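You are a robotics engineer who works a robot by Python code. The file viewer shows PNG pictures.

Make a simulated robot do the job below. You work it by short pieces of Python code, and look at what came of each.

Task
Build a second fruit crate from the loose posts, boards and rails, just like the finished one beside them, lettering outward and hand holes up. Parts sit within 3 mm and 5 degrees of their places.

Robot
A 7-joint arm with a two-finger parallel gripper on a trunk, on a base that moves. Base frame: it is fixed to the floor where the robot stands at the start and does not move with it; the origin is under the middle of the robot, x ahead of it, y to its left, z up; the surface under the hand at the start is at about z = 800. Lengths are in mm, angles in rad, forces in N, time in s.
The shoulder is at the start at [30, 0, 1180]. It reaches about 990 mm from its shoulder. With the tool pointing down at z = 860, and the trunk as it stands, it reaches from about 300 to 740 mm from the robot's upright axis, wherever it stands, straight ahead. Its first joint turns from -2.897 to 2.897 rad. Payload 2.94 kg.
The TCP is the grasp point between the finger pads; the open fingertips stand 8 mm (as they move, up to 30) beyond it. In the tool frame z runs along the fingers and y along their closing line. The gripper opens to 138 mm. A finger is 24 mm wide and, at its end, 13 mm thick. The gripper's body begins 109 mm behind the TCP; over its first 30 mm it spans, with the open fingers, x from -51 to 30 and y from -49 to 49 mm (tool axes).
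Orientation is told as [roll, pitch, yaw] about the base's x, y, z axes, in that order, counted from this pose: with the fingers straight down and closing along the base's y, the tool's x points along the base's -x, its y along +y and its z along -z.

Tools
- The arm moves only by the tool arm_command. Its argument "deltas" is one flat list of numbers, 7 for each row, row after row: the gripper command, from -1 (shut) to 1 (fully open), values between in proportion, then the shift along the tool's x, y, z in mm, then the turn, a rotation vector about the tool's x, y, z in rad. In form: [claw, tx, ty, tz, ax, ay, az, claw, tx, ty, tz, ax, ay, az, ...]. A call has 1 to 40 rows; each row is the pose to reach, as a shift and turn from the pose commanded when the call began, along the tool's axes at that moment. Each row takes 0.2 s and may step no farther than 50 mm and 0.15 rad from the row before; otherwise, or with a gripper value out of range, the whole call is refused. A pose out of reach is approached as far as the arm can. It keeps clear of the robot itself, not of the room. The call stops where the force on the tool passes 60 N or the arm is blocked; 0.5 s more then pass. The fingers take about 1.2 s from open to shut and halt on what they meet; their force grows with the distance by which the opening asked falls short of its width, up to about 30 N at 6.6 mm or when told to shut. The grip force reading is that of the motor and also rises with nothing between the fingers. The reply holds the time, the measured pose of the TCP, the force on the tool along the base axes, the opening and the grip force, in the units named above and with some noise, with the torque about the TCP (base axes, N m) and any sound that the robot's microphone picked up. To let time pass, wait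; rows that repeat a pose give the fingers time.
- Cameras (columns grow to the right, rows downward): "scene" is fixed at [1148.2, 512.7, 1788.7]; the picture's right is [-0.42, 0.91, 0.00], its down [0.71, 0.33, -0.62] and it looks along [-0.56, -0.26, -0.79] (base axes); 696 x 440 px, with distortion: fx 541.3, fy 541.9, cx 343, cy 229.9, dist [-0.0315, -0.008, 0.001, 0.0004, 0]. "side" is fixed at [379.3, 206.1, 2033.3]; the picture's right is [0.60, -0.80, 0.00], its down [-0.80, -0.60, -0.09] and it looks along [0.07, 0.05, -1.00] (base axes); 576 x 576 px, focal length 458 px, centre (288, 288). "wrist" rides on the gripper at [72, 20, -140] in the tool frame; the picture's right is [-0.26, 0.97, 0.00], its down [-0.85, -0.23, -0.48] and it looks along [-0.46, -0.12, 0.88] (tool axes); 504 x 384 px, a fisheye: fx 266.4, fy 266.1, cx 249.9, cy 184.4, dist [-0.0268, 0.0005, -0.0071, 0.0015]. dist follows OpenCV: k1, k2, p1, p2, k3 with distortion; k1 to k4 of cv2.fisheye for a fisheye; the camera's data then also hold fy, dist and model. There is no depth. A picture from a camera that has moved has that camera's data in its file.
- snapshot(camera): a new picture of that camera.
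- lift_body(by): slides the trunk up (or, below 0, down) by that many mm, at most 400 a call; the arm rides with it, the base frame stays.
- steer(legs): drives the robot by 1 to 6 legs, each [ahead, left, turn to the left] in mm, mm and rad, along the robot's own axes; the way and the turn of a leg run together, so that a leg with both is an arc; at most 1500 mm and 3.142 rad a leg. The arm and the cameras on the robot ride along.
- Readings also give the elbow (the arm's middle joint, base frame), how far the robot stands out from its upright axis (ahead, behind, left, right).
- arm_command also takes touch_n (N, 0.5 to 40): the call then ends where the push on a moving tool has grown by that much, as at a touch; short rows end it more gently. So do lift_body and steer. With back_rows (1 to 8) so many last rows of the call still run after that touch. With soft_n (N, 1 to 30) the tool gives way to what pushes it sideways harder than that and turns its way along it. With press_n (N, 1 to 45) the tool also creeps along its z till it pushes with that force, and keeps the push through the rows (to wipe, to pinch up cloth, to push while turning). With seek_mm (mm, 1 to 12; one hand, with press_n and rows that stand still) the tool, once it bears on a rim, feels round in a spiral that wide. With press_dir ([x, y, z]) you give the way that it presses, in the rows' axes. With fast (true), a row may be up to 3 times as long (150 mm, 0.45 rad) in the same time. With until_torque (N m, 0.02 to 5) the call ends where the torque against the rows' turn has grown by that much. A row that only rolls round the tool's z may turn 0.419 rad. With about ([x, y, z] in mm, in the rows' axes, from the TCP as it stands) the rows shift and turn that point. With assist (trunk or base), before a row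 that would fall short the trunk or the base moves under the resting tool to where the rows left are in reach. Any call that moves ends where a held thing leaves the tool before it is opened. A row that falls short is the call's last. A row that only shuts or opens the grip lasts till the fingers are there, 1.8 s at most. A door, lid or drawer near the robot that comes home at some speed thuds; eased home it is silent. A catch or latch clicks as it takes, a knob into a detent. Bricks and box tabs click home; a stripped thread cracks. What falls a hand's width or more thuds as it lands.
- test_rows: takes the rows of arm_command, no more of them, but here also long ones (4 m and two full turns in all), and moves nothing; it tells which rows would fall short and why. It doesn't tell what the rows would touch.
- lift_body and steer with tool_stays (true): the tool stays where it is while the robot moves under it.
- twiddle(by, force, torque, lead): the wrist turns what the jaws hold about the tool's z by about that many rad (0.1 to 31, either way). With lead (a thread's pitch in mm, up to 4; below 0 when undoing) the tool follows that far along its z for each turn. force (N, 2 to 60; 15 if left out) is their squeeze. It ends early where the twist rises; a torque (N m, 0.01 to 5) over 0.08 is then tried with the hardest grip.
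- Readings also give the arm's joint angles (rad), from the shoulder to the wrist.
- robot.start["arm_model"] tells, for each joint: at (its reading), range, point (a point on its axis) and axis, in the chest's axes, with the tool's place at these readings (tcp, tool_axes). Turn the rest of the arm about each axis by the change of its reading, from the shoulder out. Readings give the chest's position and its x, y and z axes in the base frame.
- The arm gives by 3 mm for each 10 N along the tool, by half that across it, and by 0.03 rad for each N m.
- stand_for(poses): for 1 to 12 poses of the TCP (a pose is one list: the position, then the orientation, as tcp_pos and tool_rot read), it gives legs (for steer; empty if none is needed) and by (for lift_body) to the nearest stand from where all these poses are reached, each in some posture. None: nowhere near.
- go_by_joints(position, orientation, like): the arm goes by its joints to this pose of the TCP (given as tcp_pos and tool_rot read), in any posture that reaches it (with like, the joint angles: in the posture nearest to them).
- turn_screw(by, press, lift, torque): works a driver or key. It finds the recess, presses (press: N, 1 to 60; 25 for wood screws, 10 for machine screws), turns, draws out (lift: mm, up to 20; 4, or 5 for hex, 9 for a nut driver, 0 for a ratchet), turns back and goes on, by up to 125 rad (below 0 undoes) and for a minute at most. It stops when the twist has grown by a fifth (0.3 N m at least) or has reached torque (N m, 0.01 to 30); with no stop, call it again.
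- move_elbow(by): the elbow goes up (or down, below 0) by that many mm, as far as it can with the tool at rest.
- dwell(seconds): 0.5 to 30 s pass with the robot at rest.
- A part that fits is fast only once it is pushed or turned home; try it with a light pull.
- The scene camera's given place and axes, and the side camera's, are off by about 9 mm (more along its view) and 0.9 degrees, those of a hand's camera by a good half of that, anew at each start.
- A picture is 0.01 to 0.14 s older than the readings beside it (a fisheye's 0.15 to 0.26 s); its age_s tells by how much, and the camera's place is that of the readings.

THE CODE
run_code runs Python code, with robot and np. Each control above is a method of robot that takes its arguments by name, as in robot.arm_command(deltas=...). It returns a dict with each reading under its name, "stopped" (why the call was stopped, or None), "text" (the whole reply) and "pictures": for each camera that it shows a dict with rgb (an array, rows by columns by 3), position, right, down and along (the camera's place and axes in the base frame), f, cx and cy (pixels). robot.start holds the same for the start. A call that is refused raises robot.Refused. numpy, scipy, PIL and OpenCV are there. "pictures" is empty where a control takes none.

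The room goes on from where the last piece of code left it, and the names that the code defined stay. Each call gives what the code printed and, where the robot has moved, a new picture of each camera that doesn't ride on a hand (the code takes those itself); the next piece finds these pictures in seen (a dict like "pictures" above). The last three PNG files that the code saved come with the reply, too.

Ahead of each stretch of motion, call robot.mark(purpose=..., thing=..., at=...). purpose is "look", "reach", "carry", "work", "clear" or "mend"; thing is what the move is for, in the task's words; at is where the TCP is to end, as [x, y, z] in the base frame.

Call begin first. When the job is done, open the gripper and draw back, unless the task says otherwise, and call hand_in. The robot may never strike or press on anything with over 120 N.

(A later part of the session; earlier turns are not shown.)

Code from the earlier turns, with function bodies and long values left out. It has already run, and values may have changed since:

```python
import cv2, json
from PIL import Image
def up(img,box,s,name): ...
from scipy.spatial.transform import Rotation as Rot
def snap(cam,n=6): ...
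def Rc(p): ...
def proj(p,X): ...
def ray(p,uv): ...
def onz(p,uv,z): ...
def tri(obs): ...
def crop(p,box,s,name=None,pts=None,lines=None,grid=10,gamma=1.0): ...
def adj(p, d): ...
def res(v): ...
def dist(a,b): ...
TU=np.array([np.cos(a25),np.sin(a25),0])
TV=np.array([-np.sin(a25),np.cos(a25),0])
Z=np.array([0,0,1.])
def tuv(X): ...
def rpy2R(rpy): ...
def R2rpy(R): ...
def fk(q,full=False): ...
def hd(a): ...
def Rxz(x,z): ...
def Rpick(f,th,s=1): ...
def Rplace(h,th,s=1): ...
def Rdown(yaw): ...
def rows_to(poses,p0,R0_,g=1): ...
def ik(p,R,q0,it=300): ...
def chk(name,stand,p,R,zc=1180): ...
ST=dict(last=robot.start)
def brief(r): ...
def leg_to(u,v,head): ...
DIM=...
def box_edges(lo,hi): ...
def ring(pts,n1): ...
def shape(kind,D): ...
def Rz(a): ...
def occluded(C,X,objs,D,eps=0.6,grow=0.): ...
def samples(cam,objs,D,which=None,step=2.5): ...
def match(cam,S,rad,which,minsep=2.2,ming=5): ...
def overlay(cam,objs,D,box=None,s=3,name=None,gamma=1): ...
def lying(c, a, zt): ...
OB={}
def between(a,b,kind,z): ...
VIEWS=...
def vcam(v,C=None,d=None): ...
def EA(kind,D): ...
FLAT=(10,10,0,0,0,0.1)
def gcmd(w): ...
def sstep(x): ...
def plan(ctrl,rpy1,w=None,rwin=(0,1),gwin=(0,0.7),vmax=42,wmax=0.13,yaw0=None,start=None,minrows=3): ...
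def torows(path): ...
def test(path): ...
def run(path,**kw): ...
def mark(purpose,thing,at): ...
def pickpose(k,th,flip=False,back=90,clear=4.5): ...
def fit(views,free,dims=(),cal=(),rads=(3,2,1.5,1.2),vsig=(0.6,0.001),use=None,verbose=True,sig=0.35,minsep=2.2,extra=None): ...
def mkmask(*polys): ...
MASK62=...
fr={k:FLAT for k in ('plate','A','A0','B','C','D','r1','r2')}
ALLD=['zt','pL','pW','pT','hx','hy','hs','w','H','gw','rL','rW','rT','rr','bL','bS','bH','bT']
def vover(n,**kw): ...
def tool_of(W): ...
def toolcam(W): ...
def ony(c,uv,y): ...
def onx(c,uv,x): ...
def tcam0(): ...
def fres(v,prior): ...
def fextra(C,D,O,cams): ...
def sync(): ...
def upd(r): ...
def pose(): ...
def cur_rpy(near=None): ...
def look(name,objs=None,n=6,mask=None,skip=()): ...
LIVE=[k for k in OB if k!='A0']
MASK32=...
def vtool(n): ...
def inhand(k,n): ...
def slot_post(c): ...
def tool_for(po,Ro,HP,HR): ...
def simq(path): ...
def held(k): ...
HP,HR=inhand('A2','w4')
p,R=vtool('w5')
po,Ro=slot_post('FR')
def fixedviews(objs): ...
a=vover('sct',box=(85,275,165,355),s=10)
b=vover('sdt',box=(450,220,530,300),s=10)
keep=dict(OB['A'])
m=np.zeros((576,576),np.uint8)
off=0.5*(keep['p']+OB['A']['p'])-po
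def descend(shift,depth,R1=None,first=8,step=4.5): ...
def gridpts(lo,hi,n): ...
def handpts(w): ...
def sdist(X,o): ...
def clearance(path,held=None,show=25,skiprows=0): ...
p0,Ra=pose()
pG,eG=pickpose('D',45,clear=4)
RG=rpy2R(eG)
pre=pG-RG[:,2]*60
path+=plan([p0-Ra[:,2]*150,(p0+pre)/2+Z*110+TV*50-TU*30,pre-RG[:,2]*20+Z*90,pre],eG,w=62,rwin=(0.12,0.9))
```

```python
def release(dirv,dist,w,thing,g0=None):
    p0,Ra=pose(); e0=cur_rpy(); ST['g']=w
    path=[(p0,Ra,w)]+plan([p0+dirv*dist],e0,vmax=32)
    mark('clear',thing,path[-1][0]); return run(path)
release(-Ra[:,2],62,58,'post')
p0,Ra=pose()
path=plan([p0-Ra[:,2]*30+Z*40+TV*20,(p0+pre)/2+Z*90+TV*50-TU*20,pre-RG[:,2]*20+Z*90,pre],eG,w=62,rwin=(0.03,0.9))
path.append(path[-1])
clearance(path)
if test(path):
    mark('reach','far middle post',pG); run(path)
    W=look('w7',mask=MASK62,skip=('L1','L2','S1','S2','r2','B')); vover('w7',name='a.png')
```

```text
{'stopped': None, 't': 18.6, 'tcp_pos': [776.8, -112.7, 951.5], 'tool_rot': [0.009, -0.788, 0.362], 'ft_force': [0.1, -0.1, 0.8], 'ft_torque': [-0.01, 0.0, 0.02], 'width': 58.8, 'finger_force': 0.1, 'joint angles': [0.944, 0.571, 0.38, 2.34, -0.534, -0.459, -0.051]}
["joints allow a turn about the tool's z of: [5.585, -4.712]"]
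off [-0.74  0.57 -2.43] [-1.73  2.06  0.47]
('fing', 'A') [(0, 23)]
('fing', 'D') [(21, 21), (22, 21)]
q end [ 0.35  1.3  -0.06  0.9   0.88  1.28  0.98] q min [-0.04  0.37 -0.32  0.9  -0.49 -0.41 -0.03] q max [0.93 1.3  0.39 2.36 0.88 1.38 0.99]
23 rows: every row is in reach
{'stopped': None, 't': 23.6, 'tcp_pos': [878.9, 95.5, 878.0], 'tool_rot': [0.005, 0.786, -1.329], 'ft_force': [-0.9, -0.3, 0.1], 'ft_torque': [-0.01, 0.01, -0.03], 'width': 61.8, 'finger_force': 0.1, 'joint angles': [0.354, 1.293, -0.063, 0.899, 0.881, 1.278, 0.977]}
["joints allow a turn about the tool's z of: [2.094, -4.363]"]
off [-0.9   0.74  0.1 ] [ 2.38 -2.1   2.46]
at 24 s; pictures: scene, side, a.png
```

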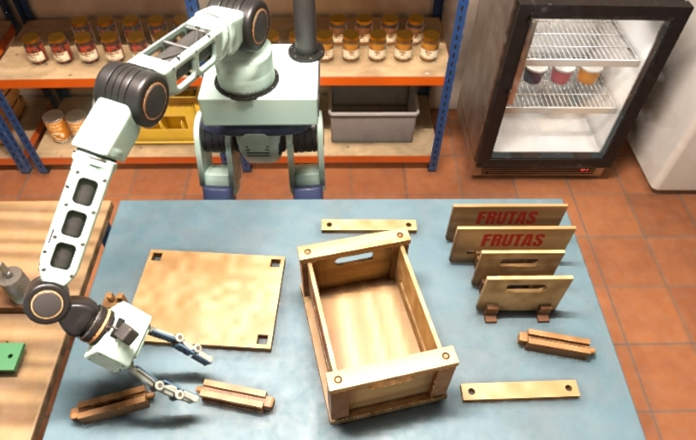

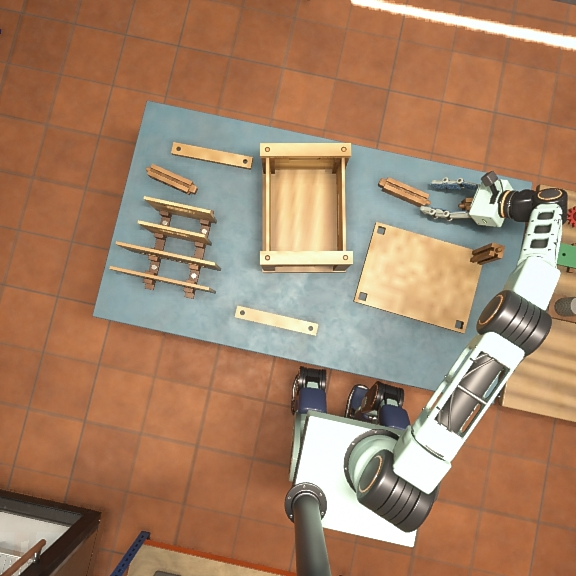

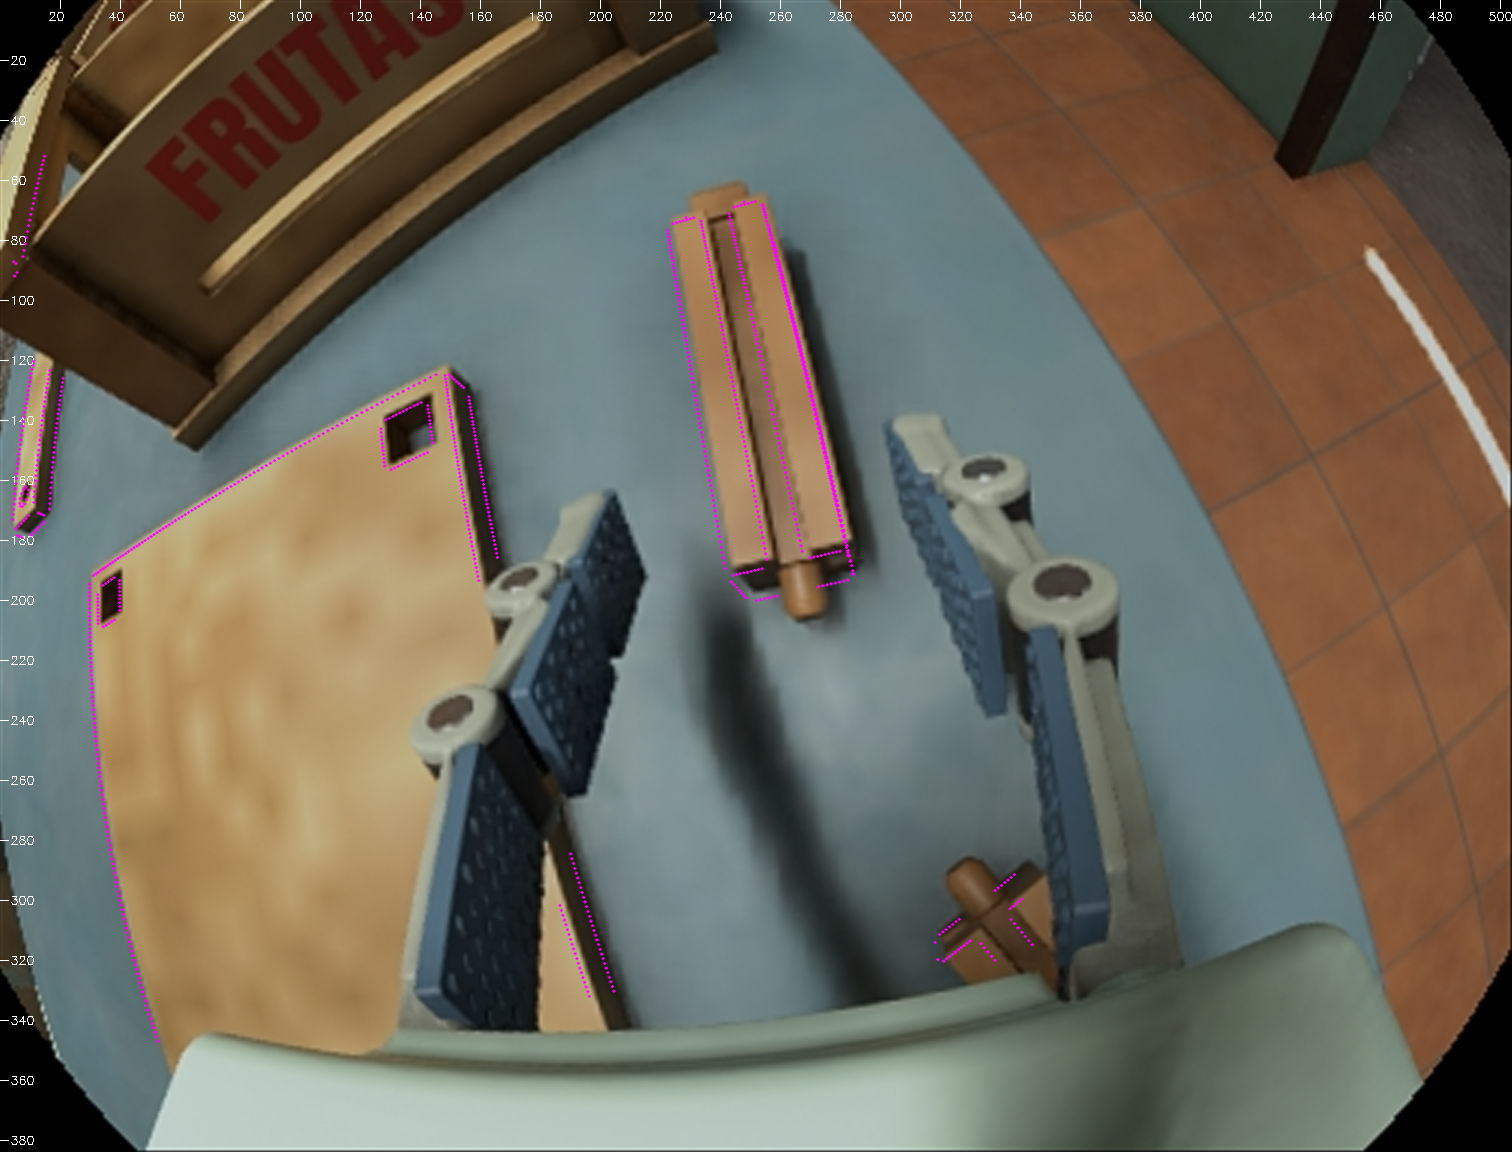

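```python
del VIEWS['w6']; VIEWS['w5']['objs']=[k if k!='A' else 'Ah' for k in VIEWS['w5']['objs']]
p,R=vtool('w5'); OB['Ah']=dict(kind='post',p=p+R@HP,R=R@HR); VIEWS['w5']['skip']+=('Ah',)
VIEWS['w7']['skip']+=('A','mrN','mrF')
fit(['w7'],{},vsig=(3,0.004),rads=(4,3,2,1.5))
fit(list(VIEWS),fr,dims=ALLD,cal=['sc','sd','wr'],rads=(1.5,1.2),extra=fextra,vsig=(0.8,0.0015))
for n in VIEWS:
    if 'd' in VIEWS[n]:
        p,R=vtool(n); Wn=VIEWS[n]['img']; pc_,Rc_=tool_of(Wn); rd=Wn.get('read') or (Wn['tcp'][0],R2rpy(Wn['tcp'][1]))
        print(n,'view-cam',p-pc_,Rot.from_matrix(R@Rc_.T).as_rotvec()*1e3,'view-read',p-rd[0],Rot.from_matrix(R@rpy2R(rd[1]).T).as_rotvec()*1e3)
```

```text
w7 C 23 0.09|D 172 0.15|plate 252 0.09|r1 66 0.17 [-1.13  2.13 -0.22 -1.46 -0.97 -0.22]
sc0 A0 154 0.26|B 134 0.13|C 154 0.24|D 92 0.16|L1 104 0.12|L2 114 0.12|S1 85 0.07|S2 111 0.19|mrF 167 0.26|mrN 141 0.22|plate 264 0.17|r1 113 0.22|r2 169 0.19 
sd0 A0 58 0.06|B 63 0.09|C 66 0.16|D 92 0.11|L1 48 0.09|L2 122 0.12|S1 95 0.09|S2 90 0.14|mrF 72 0.07|mrN 73 0.04|plate 128 0.09|r1 98 0.09|r2 63 0.11 
w0 A0 177 0.10|C 58 0.13|D 29 0.14|mrF 10 0.09|mrN 43 0.05|plate 230 0.16|r1 139 0.08 [-0.27  0.18 -0.63  0.38 -0.26  0.33]
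w1 A0 39 0.29|C 161 0.20|D 122 0.22|mrF 60 0.10|mrN 89 0.11|plate 222 0.12|r1 4 0.88 [ 0.71  1.2   1.17  1.04 -0.17 -0.43]
w3 A1 125 0.11|plate 114 0.08|r1 52 0.09 [ 0.99 -0.23 -0.82 -0.15  1.07  0.11]
sc1 A1 148 0.24 
sd1 A1 60 0.18 
w4 A2 236 0.17|plate 125 0.16|r1 100 0.18 [-0.45 -0.52  0.71 -0.   -0.46 -0.18]
w5 C 110 0.22|D 147 0.15|plate 167 0.08 [-0.19 -0.82 -0.71 -0.96  0.24 -0.91]
w7 C 23 0.10|D 172 0.13|plate 252 0.09|r1 65 0.17 [-0.29  1.29 -0.22 -1.5  -0.71 -0.61]
extra [-0.14 -1.24  1.47  0.3 ]
sc [  0.31 -15.69   5.91  10.23  10.81   4.25] +- [1.22 0.88 1.66 0.58 0.97 0.92]
sd [-0.22  1.39 -4.06 -8.22  4.51 -5.3 ] +- [1.24 1.54 1.67 1.18 0.87 1.15]
wr [ -0.79  -1.78   1.07  -3.9  -10.05  -4.96] +- [0.2  0.39 0.64 0.85 0.79 1.09]
{'zt': (800.59, 0.71), 'pL': (304.05, 0.47), 'pW': (224.05, 0.35), 'pT': (17.57, 0.1), 'hx': (186.18, 0.29), 'hy': (266.33, 0.41), 'hs': (20.82, 0.07), 'w': (31.62, 0.07), 'H': (119.7, 0.21), 'gw': (9.4, 0.07), 'rL': (222.19, 0.37), 'rW': (32.04, 0.1), 'rT': (13.36, 0.1), 'rr': (6.53, 0.05), 'bL': (247.69, 0.55), 'bS': (167.25, 0.44), 'bH': (117.22, 0.56), 'bT': (7.98, 0.16)}
plate [699.42  -0.56 818.16] yaw 20.82 z-axis [0.0, 0.0, 1.0] +- [0.41 0.44 1.17]
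A0 [454.2   64.34 816.4 ] yaw 127.28 z-axis [0.6057, -0.7957, 0.0] +- [0.48 0.49 2.09]
B [519.41 637.79 816.4 ] yaw -77.10 z-axis [-0.2233, 0.9747, 0.0] +- [0.82 1.13 3.08]
C [1009.51  -71.61  816.4 ] yaw -48.85 z-axis [-0.658, 0.753, 0.0] +- [0.74 0.63 2.17]
D [848.42 224.87 816.4 ] yaw 103.48 z-axis [0.233, -0.9725, 0.0] +- [0.57 0.63 1.66]
r1 [374.94 235.34 800.59] yaw 114.37 z-axis [0.0, 0.0, 1.0] +- [0.58 0.65 1.46]
r2 [627.77 650.76 800.59] yaw 116.20 z-axis [0.0, 0.0, 1.0] +- [0.81 1.13 1.86]
mrN [537.68 265.79 939.45] yaw 127.32 z-axis [0.0, 0.0, 1.0] +- [0.5  0.63 0.65 1.74]
mrF [748.75 427.63 939.33] yaw 127.41 z-axis [0.0, 0.0, 1.0] +- [0.64 0.83 0.67 1.71]
L1 [283.6  522.35 808.65] yaw 114.99 z-axis [0.008, 0.001, 1.0] +- [1.09 1.1  0.95 4.48 6.35 2.92]
L2 [341.59 548.52 808.97] yaw 114.86 z-axis [-0.0034, -0.0047, 1.0] +- [0.87 1.09 0.9  3.47 3.65 2.14]
S1 [397.67 574.76 809.52] yaw 114.92 z-axis [-0.0011, -0.0036, 1.0] +- [0.86 1.11 0.92 4.31 3.81 2.62]
S2 [453.66 600.97 809.53] yaw 114.92 z-axis [0.0019, -0.0048, 1.0] +- [0.84 1.13 0.88 4.22 3.47 2.71]
A1 [367.06 112.27 816.4 ] yaw 128.04 z-axis [0.6163, -0.7875, 0.0] +- [0.57 0.58 2.15]
A2 [366.87 111.88 816.4 ] yaw 128.20 z-axis [0.6183, -0.7859, 0.0] +- [0.56 0.56 1.87]
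w0 view-cam [-0.26 -0.24  0.61] [ 0.03  0.38 -0.42] view-read [-0.55  0.46  0.82] [-0.97  0.28 -0.32]
w1 view-cam [ 1.33  0.92 -0.54] [-0.53  0.97  0.29] view-read [1.05 0.92 0.04] [ 0.4   0.65 -2.42]
w3 view-cam [1.17 0.57 0.6 ] [ 0.25 -1.   -0.36] view-read [0.23 0.5  0.97] [ 0.18  0.73 -2.25]
w4 view-cam [-0.86  0.32 -0.44] [-0.14  0.37  0.29] view-read [ 0.04 -0.77 -1.47] [ 1.22  1.51 -0.61]
w5 view-cam [-0.86 -0.22 -0.45] [-0.61 -1.16  0.31] view-read [-0.15 -0.44  1.01] [ 1.8  -1.86 -0.16]
w7 view-cam [-0.34 -1.55 -0.11] [-1.35  0.45  1.05] view-read [-1.75 -1.28 -0.73] [-0.39  1.65 -1.06]
at 24 s; pictures: none, as the robot has not moved
```

```python
def bias(n): return vtool(n)[0]-tool_of(VIEWS[n]['img'])[0]
def grasp_post(k,th,view,newview,flip=False,back=90,thing='post'):
    global HP,HR
    p,e=pickpose(k,th,flip=flip,back=back,clear=4); p=p-bias(view); R=rpy2R(e)
    path=plan([p-R[:,2]*30,p],e,rwin=(0,0.5),vmax=28)+[(p,R,0),(p,R,0)]
    clearance(path,show=10)
    if not test(path): return
    mark('reach',thing,p); run(path)
    W=look(newview,mask=MASK32,skip=('L1','L2','S1','S2','mrN','mrF')); 
    OB[k+'0']=dict(OB[k])
    for n in VIEWS:
        if n!=newview: VIEWS[n]['objs']=[k+'0' if x==k else x for x in VIEWS[n]['objs']]
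    if k in fr: fr[k+'0']=fr.pop(k)
    VIEWS[newview]['d']=VIEWS[view]['d'].copy()
    fit([newview],{k:FLAT},vsig=(1.5,0.003))
    HP,HR=inhand(k,newview); print(HP,HR.round(4).tolist())
    OB[k+'g']=dict(OB[k]); fr[k+'g']=FLAT; VIEWS[newview]['objs']=[k+'g' if x==k else x for x in VIEWS[newview]['objs']]
    vover(newview,name='a.png')
grasp_post('D',45,'w7','w8',thing='far middle post')
po,Ro=slot_post('NR'); pT,eT=tool_for(po,Ro,HP,HR); print(po,pT,eT)
p0=pose()[0]
path=plan([p0+Z*120,(p0+pT)/2+Z*140+TV*10,pT+Z*130,pT+Z*28],eT,rwin=(0.06,0.92)); path.append(path[-1])
clearance(path,held='D',show=40); test(path)
```

```text
('fing', 'table') [(3, 8), (4, 4), (5, 4), (6, 4)]
('fing', 'D') [(5, -7), (6, -7)]
q end [ 0.29  1.38 -0.04  0.86  0.9   1.2   0.99] q min [ 0.29  1.3  -0.06  0.86  0.89  1.2   0.98] q max [ 0.34  1.38 -0.04  0.9   0.9   1.26  0.99]
7 rows: every row is in reach
{'stopped': None, 't': 25.8, 'tcp_pos': [870.5, 138.6, 835.2], 'tool_rot': [0.004, 0.786, -1.338], 'ft_force': [0.2, -0.6, -0.2], 'ft_torque': [-0.02, -0.02, 0.0], 'width': 32.1, 'finger_force': 30.2, 'joint angles': [0.297, 1.372, -0.038, 0.867, 0.902, 1.194, 0.99]}
['mean force: [0.08, 0.21, 0.37]', "joints allow a turn about the tool's z of: [2.094, -4.363]"]
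off [-0.02 -1.32 -0.14] [-0.26 -2.37 -5.87]
w8 D 219 0.20|plate 245 0.11 [ 0.85 -0.67 -1.96  2.36  1.42  0.39]
D [850.13 226.07 816.4 ] yaw 103.52 z-axis [0.2338, -0.9723, 0.0] +- [0.19 0.18 1.81]
[49.86 -0.66 77.97] [[0.0028, 0.7079, -0.7063], [1.0, 0.0039, 0.0078], [0.0083, -0.7063, -0.7079]]
[ 659.75 -158.11  818.16] [ 652.61 -139.67  908.58] [ 0.01 -0.78 -1.21]
('fing', 'table') [(0, 22)]
('held', 'table') [(0, 16), (15, 31), (16, 31)]
('held', 'plate') [(14, 23), (15, 13), (16, 13)]
q end [-0.87  0.91 -0.94  2.26 -0.21  0.4   1.95] q min [-0.89  0.56 -0.99  0.92 -0.23  0.4   0.99] q max [ 0.3   1.32 -0.04  2.27  0.9   1.19  1.95]
17 rows: every row is in reach
at 26 s; pictures: scene, side, a.png
```

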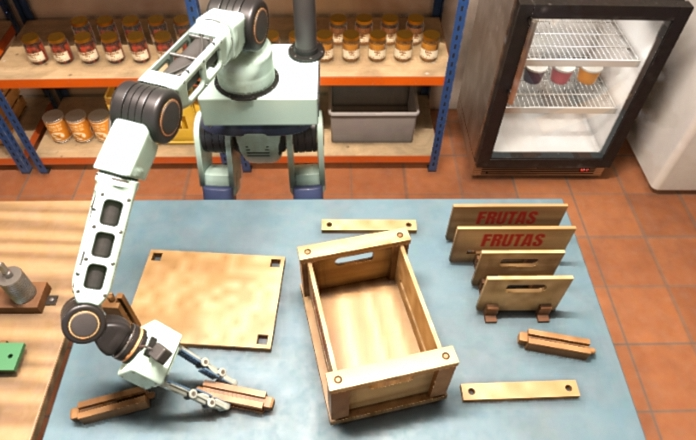

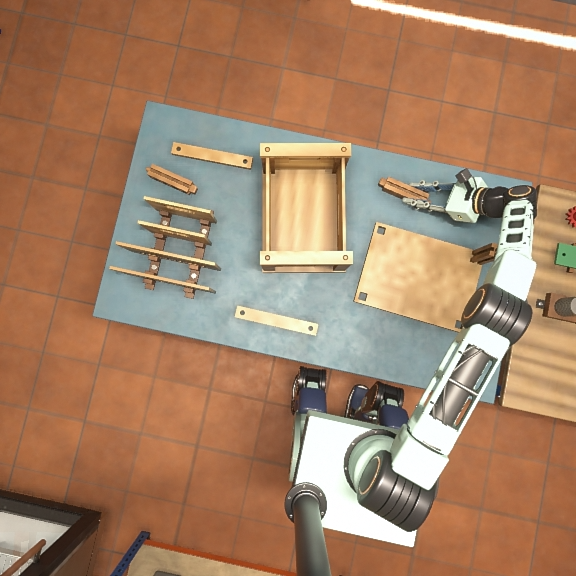

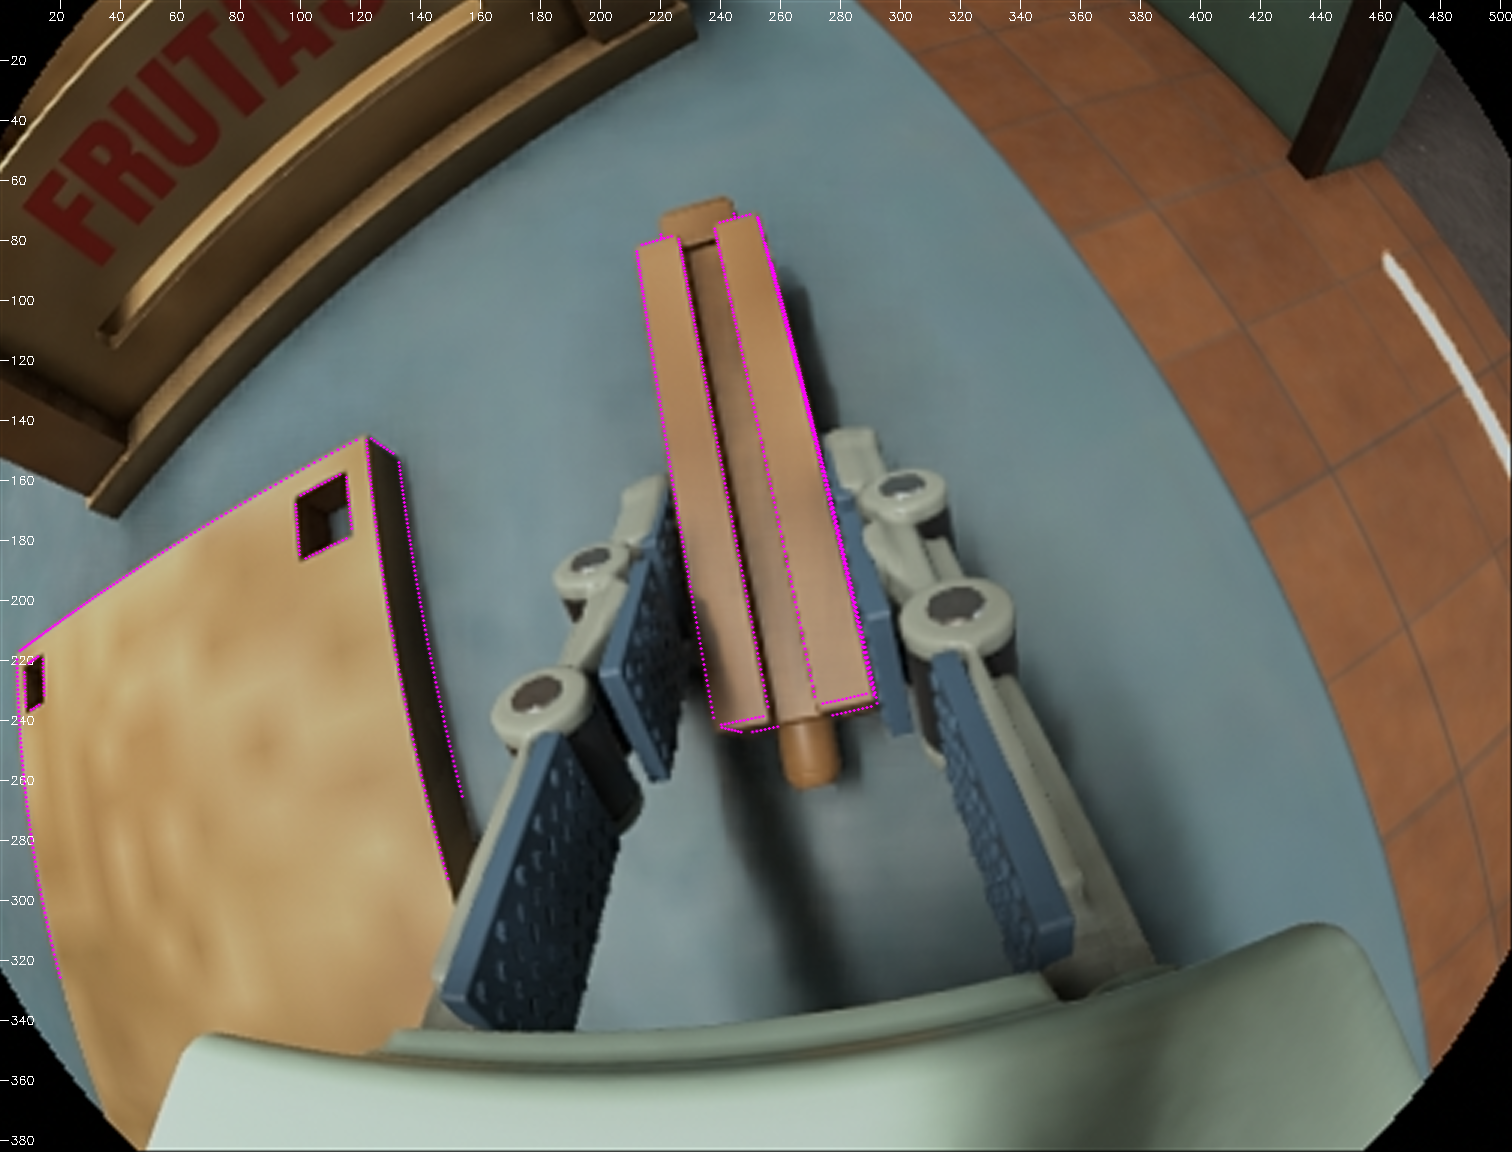

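```python
mark('carry','post',pT); run(path)
held('D')
def hover_fit(k,n,c):
    # pose of the held post against the plate, from the wrist view, with the plate from the fixed cameras
    fixedviews(['plate']+[x for x in LIVE if OB[x].get('kind')=='post']); 
    old=OB['plate']['p'].copy(); fit(['sct','sdt'],{'plate':FLAT},use=['plate'],rads=(1.5,1.2),verbose=False); print('plate moved',OB['plate']['p']-old,np.degrees(np.arctan2(OB['plate']['R'][1,0],OB['plate']['R'][0,0])))
    W=look(n,mask=MASK32,skip=tuple(x for x in LIVE if x!='plate'))
    fit([n],{},vsig=(1.5,0.002),rads=(4,3,2,1.5))
    p,R=vtool(n); OB[k]=dict(kind='post',p=p+R@HP,R=R@HR); po,Ro=slot_post(c)
    print('post-hole',OB[k]['p']-po,'rot',Rot.from_matrix(OB[k]['R']@Ro.T).as_rotvec()*1e3)
    vover(n,name='a.png',gamma=0.8); return po,Ro
po,Ro=hover_fit('D','w9','NR')
a=vover('sct',box=(110,195,190,275),s=10); b=vover('sdt',box=(430,290,510,370),s=10); Image.fromarray(np.hstack([a,b])).save('b.png')
```

```text
{'stopped': None, 't': 29.5, 'tcp_pos': [654.5, -139.5, 937.5], 'tool_rot': [0.01, -0.784, -1.203], 'ft_force': [0.7, 0.4, -1.2], 'ft_torque': [0.01, -0.03, -0.02], 'width': 32.1, 'finger_force': 29.6, 'joint angles': [-0.878, 0.918, -0.958, 2.265, -0.171, 0.393, 1.906]}
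["joints allow a turn about the tool's z of: [2.269, -5.76]"]
off [ 0.25 -0.3   2.18] [-0.75  0.25  6.52]
plate moved [0.11 0.06 0.  ] 20.8219705640004
w9 plate 126 0.08 [ 0.64  1.06  1.17 -0.75 -0.18  0.89]
post-hole [ 1.03 -1.8  31.08] rot [-1.26 -0.65  5.97]
at 29 s; pictures: scene, side, a.png, b.png
```

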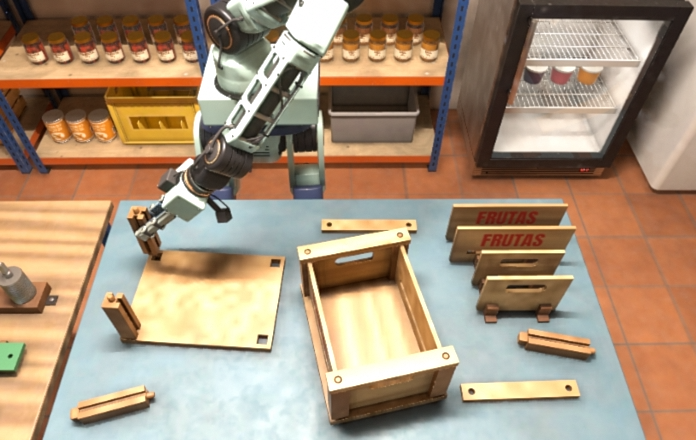

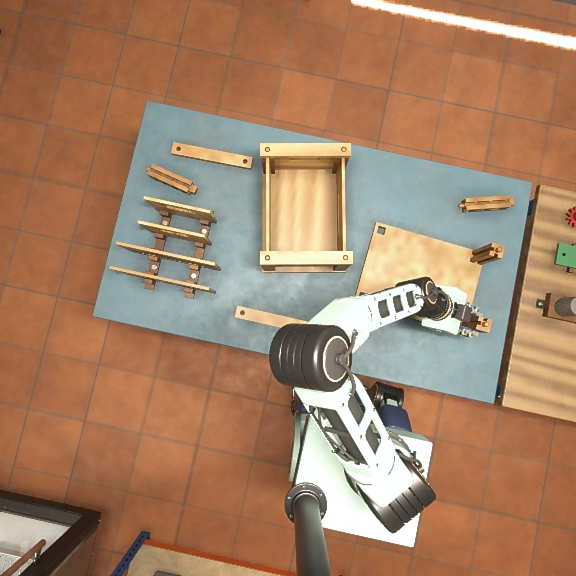

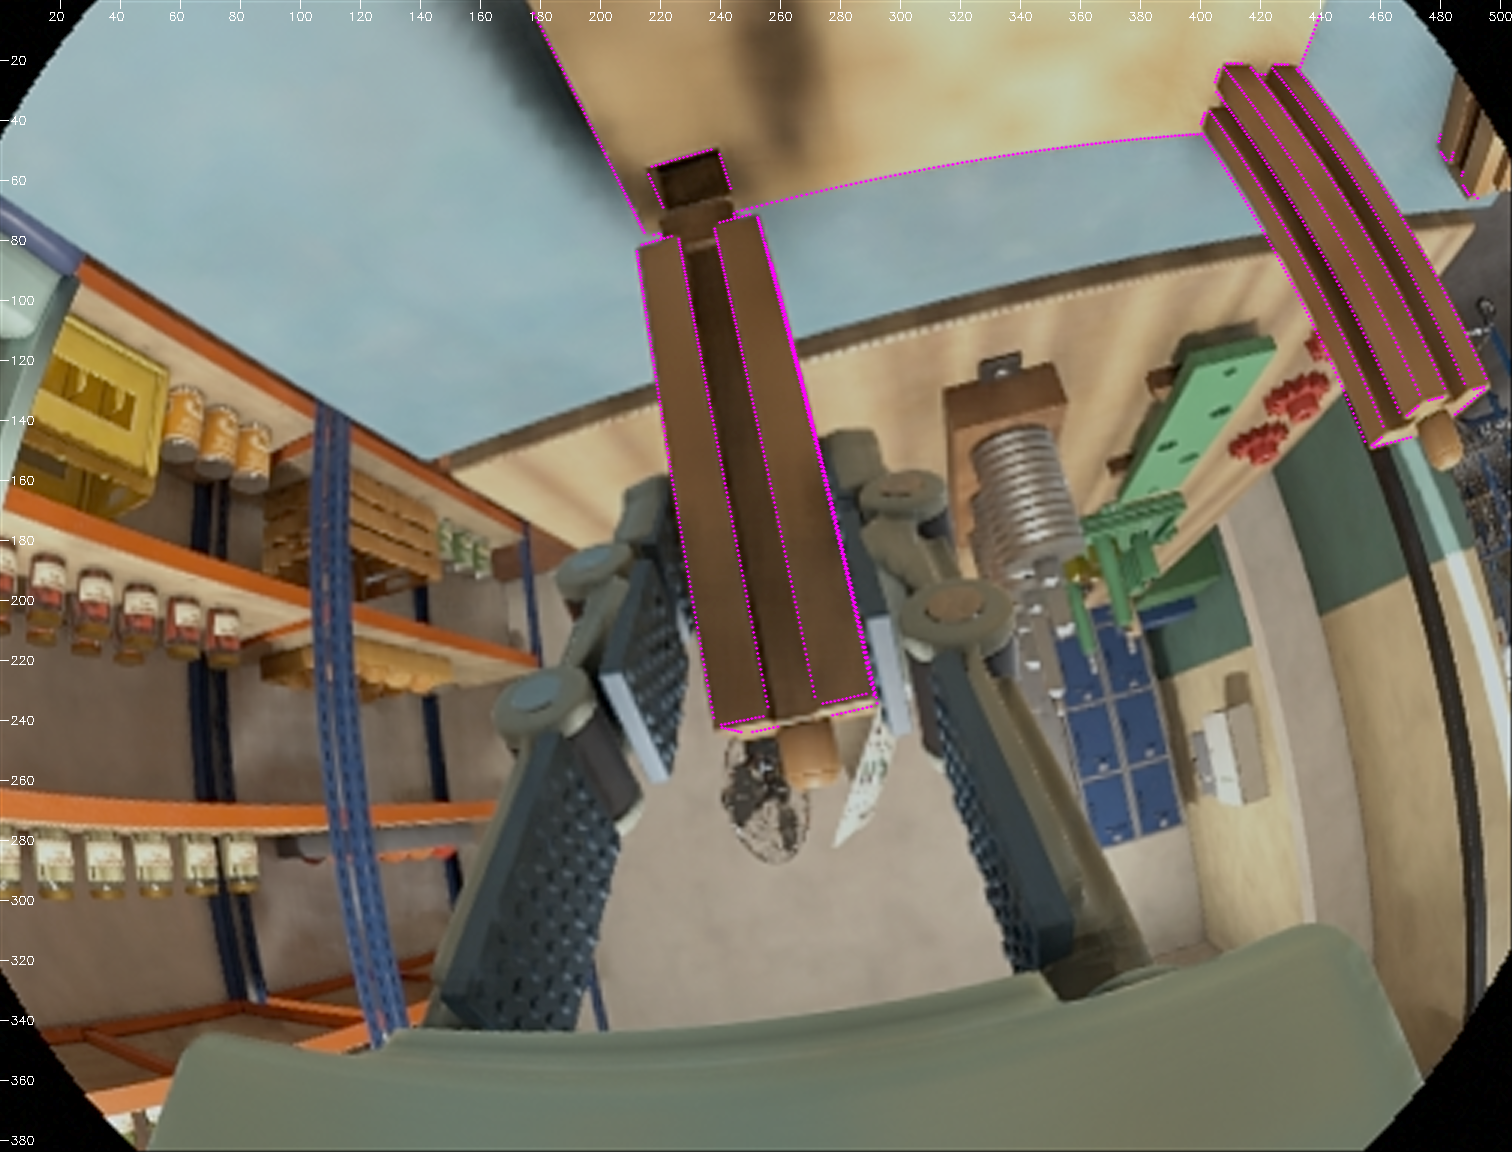

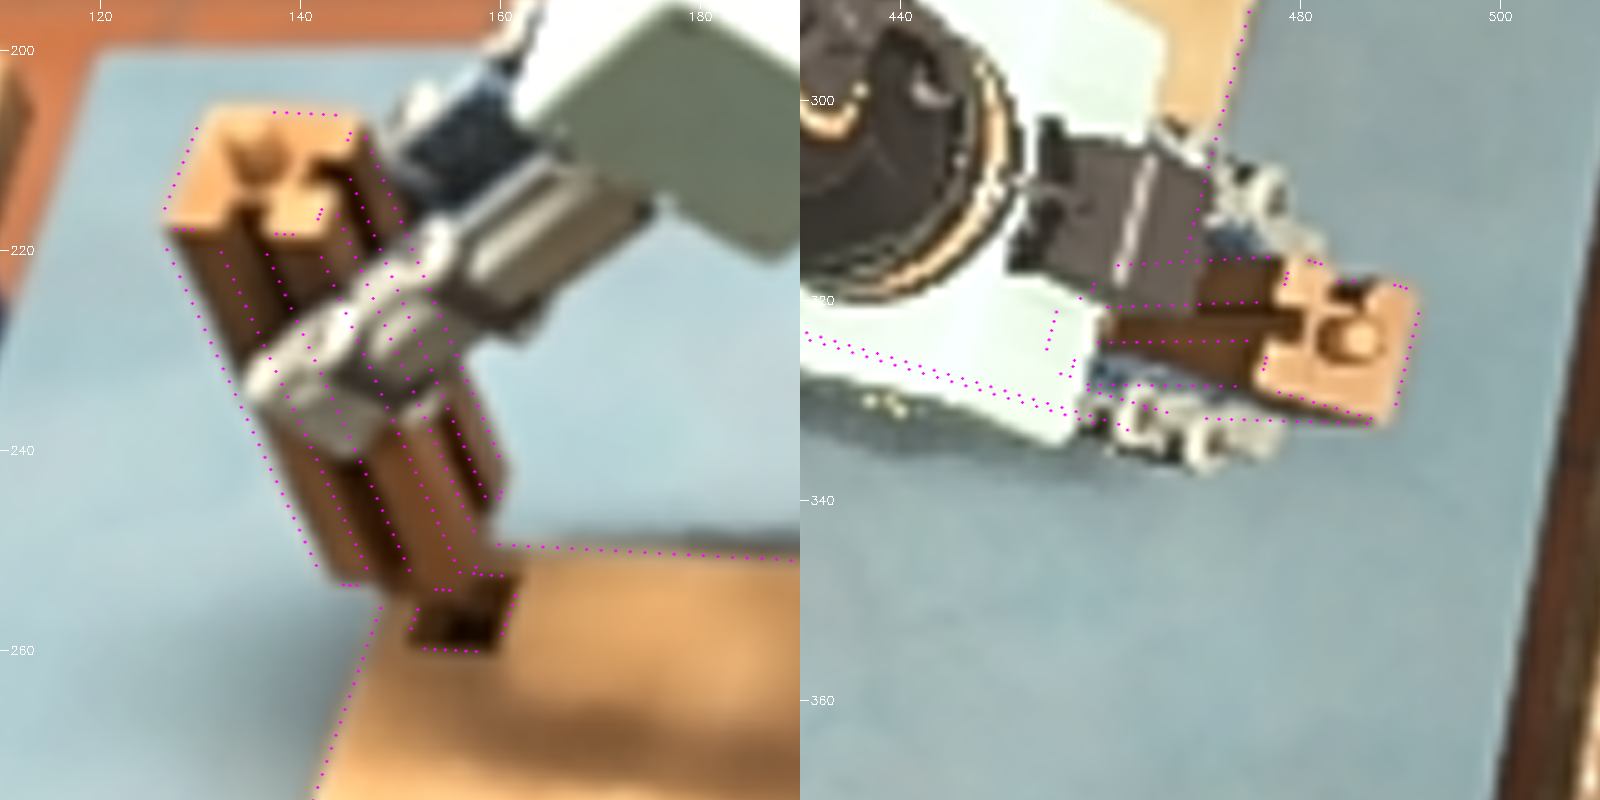

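```python
def insert_post(k,c,usefixed=True,wf=0.4):
    po,Ro=slot_post(c); keep=dict(OB[k]); off=keep['p']-po
    if usefixed:
        fit(['sct','sdt'],{k:(2,2,2,0,0,0)},use=[k],rads=(1.5,1.2),verbose=False); o2=OB[k]['p']-po; print('wrist',off,'fixed',o2); off=(1-wf)*off+wf*o2; OB[k]=keep
    p0,Ra=pose(); dR=Ro@keep['R'].T; R1=dR@Ra; shift=-np.r_[off[:2],0]-np.r_[((R1-Ra)@HP)[:2],0]
    path=descend(shift,off[2]+3,R1=R1,first=7)
    mark('carry','post',p0+shift-Z*off[2]); r=run(path,touch_n=8)
    p1,R1=pose(); print('went down',p0[2]-p1[2],'of',off[2]); return p0[2]-p1[2]-off[2]
d=insert_post('D','NR')
W=look('tmp',mask=MASK32); held('D'); vover('tmp',box=(170,10,330,130),s=9,name='a.png',gamma=0.6); del VIEWS['tmp']
```

```text
wrist [ 1.03 -1.8  31.08] fixed [-0.   -0.95 31.22]
{'stopped': "stopped in row 9: the force on the tool changed by as much as was asked; the commanded pose now lies on the row's line, as far along as the tool got", 't': 32.0, 'tcp_pos': [654.0, -139.6, 906.9], 'tool_rot': [0.006, -0.787, -1.209], 'ft_force': [0.7, -0.1, 0.6], 'ft_torque': [-0.04, 0.02, 0.02], 'width': 32.1, 'finger_force': 29.6, 'joint angles': [-0.841, 0.998, -0.897, 2.239, -0.129, 0.353, 1.932]}
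["joints allow a turn about the tool's z of: [2.269, -5.934]", "stopped in row 9: the force on the tool changed by as much as was asked; the commanded pose now lies on the row's line, as far along as the tool got"]
off [ 1.33 -2.35  3.12] [-3.97 -0.23 -3.49]
went down 31.0134528863058 of 31.132203717726405
at 32 s; pictures: scene, side, a.png
```

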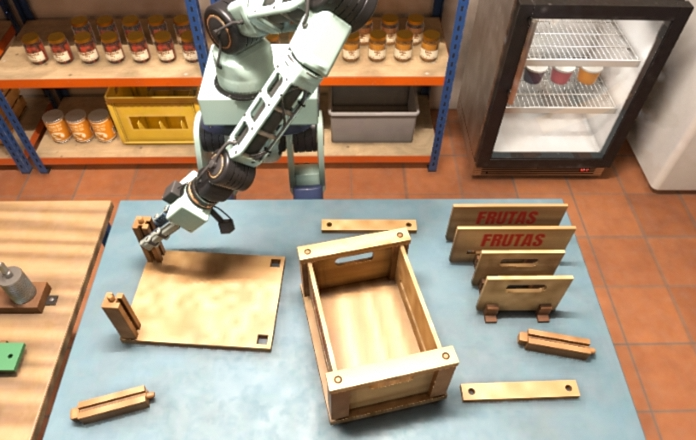

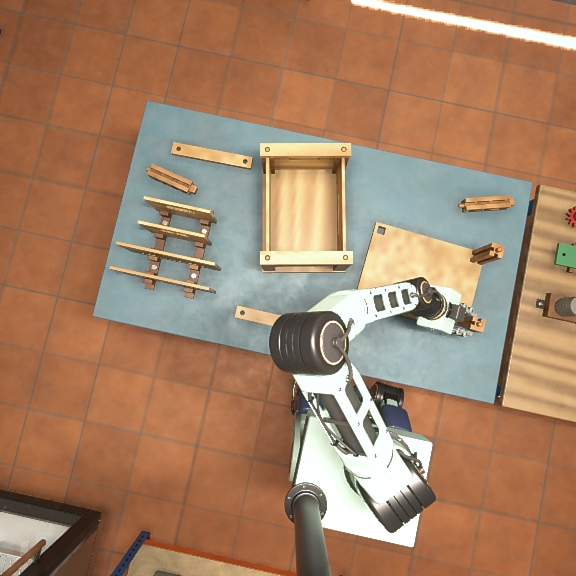

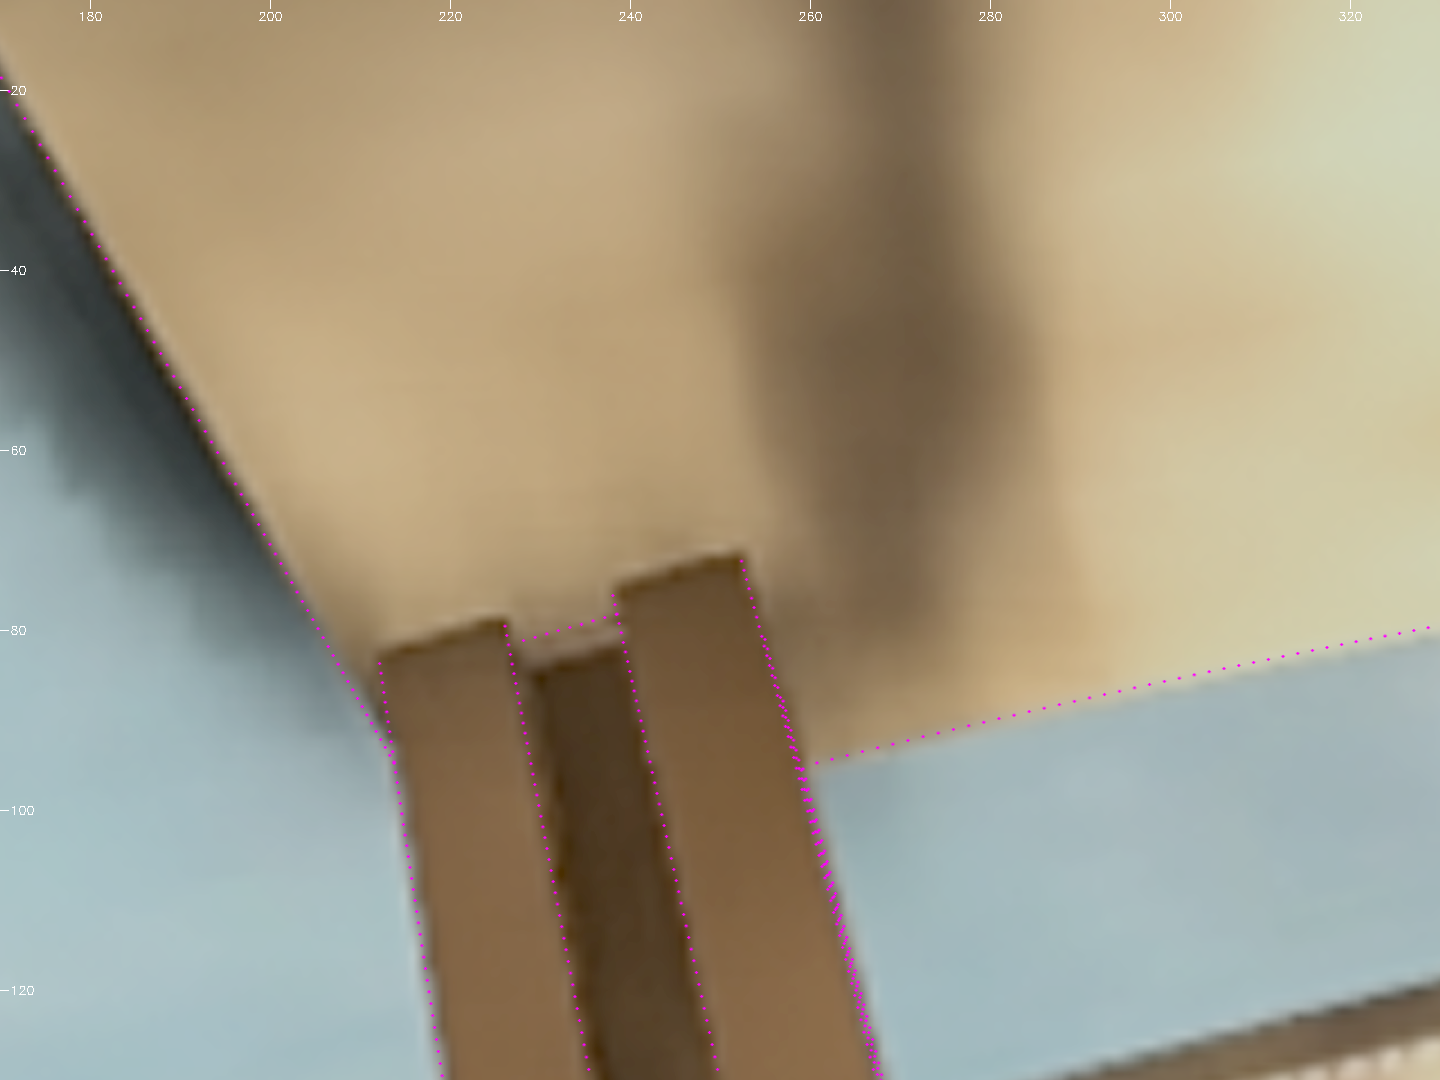

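```python
OB['D']=dict(kind='post',p=po.copy(),R=Ro.copy())
p0,Ra=pose(); release(-Ra[:,2],62,58,'post')
p0,Ra=pose()
pG,eG=pickpose('C',45,flip=True,clear=4); RG=rpy2R(eG); pre=pG-RG[:,2]*60; print(pG,eG)
path=plan([p0-Ra[:,2]*30+Z*30+TU*40,pre-RG[:,2]*60+Z*70,pre],eG,w=62,rwin=(0.03,0.9)); path.append(path[-1])
clearance(path,show=35); test(path)
```

```text
{'stopped': None, 't': 34.0, 'tcp_pos': [638.7, -96.7, 948.7], 'tool_rot': [0.008, -0.786, -1.211], 'ft_force': [0.2, 0.0, -0.1], 'ft_torque': [0.01, -0.04, -0.04], 'width': 58.6, 'finger_force': 0.1, 'joint angles': [-0.991, 0.89, -0.965, 2.234, -0.133, 0.522, 1.937]}
["joints allow a turn about the tool's z of: [2.269, -5.76]"]
off [ 0.07  1.57 -2.17] [2.06 0.2  0.52]
[950.29  -3.84 834.29] [ 0.   -0.79 -0.85]
('fing', 'D') [(0, 25)]
('fing', 'C') [(9, 28), (10, 21), (11, 21)]
q end [-0.47  1.29 -0.73  1.22 -0.15  0.69  1.65] q min [-1.    0.87 -0.98  1.22 -0.17  0.56  1.64] q max [-0.47  1.29 -0.73  2.2  -0.14  0.7   1.92]
12 rows: every row is in reach
at 34 s; pictures: scene, side
```

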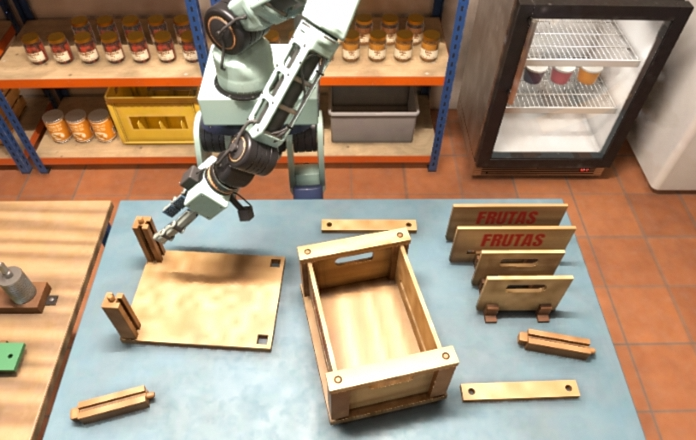

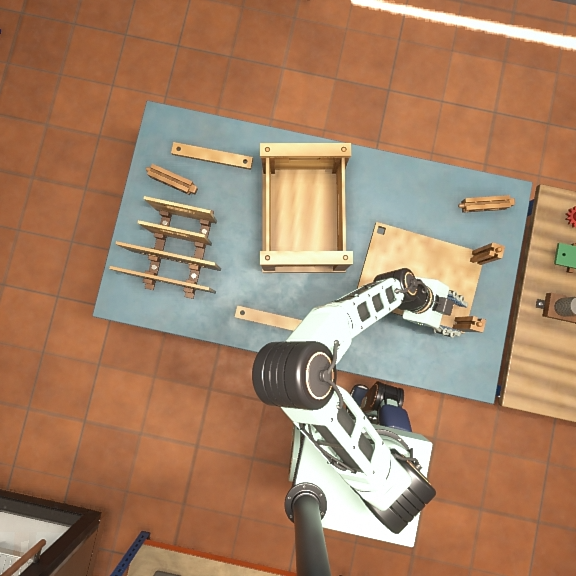

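```python
mark('reach','far right post',pG); run(path)
W=look('w10',mask=MASK62,skip=('L1','L2','S1','S2','r2','B','mrN','mrF','D'))
fit(['w10'],{},vsig=(1.5,0.002),rads=(4,3,2,1.5)); vover('w10',name='a.png'); print(bias('w10'))
```

```text
{'stopped': None, 't': 36.8, 'tcp_pos': [923.4, 26.6, 877.8], 'tool_rot': [-0.006, -0.786, -0.851], 'ft_force': [0.3, 0.2, -0.7], 'ft_torque': [0.01, -0.01, -0.05], 'width': 62.2, 'finger_force': 0.0, 'joint angles': [-0.473, 1.299, -0.74, 1.21, -0.122, 0.695, 1.625]}
["joints allow a turn about the tool's z of: [1.92, -5.061]"]
off [-0.34 -1.19  1.34] [-3.46  3.01 -2.41]
w10 A 287 0.17|C 112 0.21|plate 190 0.32 [ 1.62  0.16 -1.06 -1.98 -1.81  2.73]
[0.59 1.34 0.99]
at 37 s; pictures: scene, side, a.png
```

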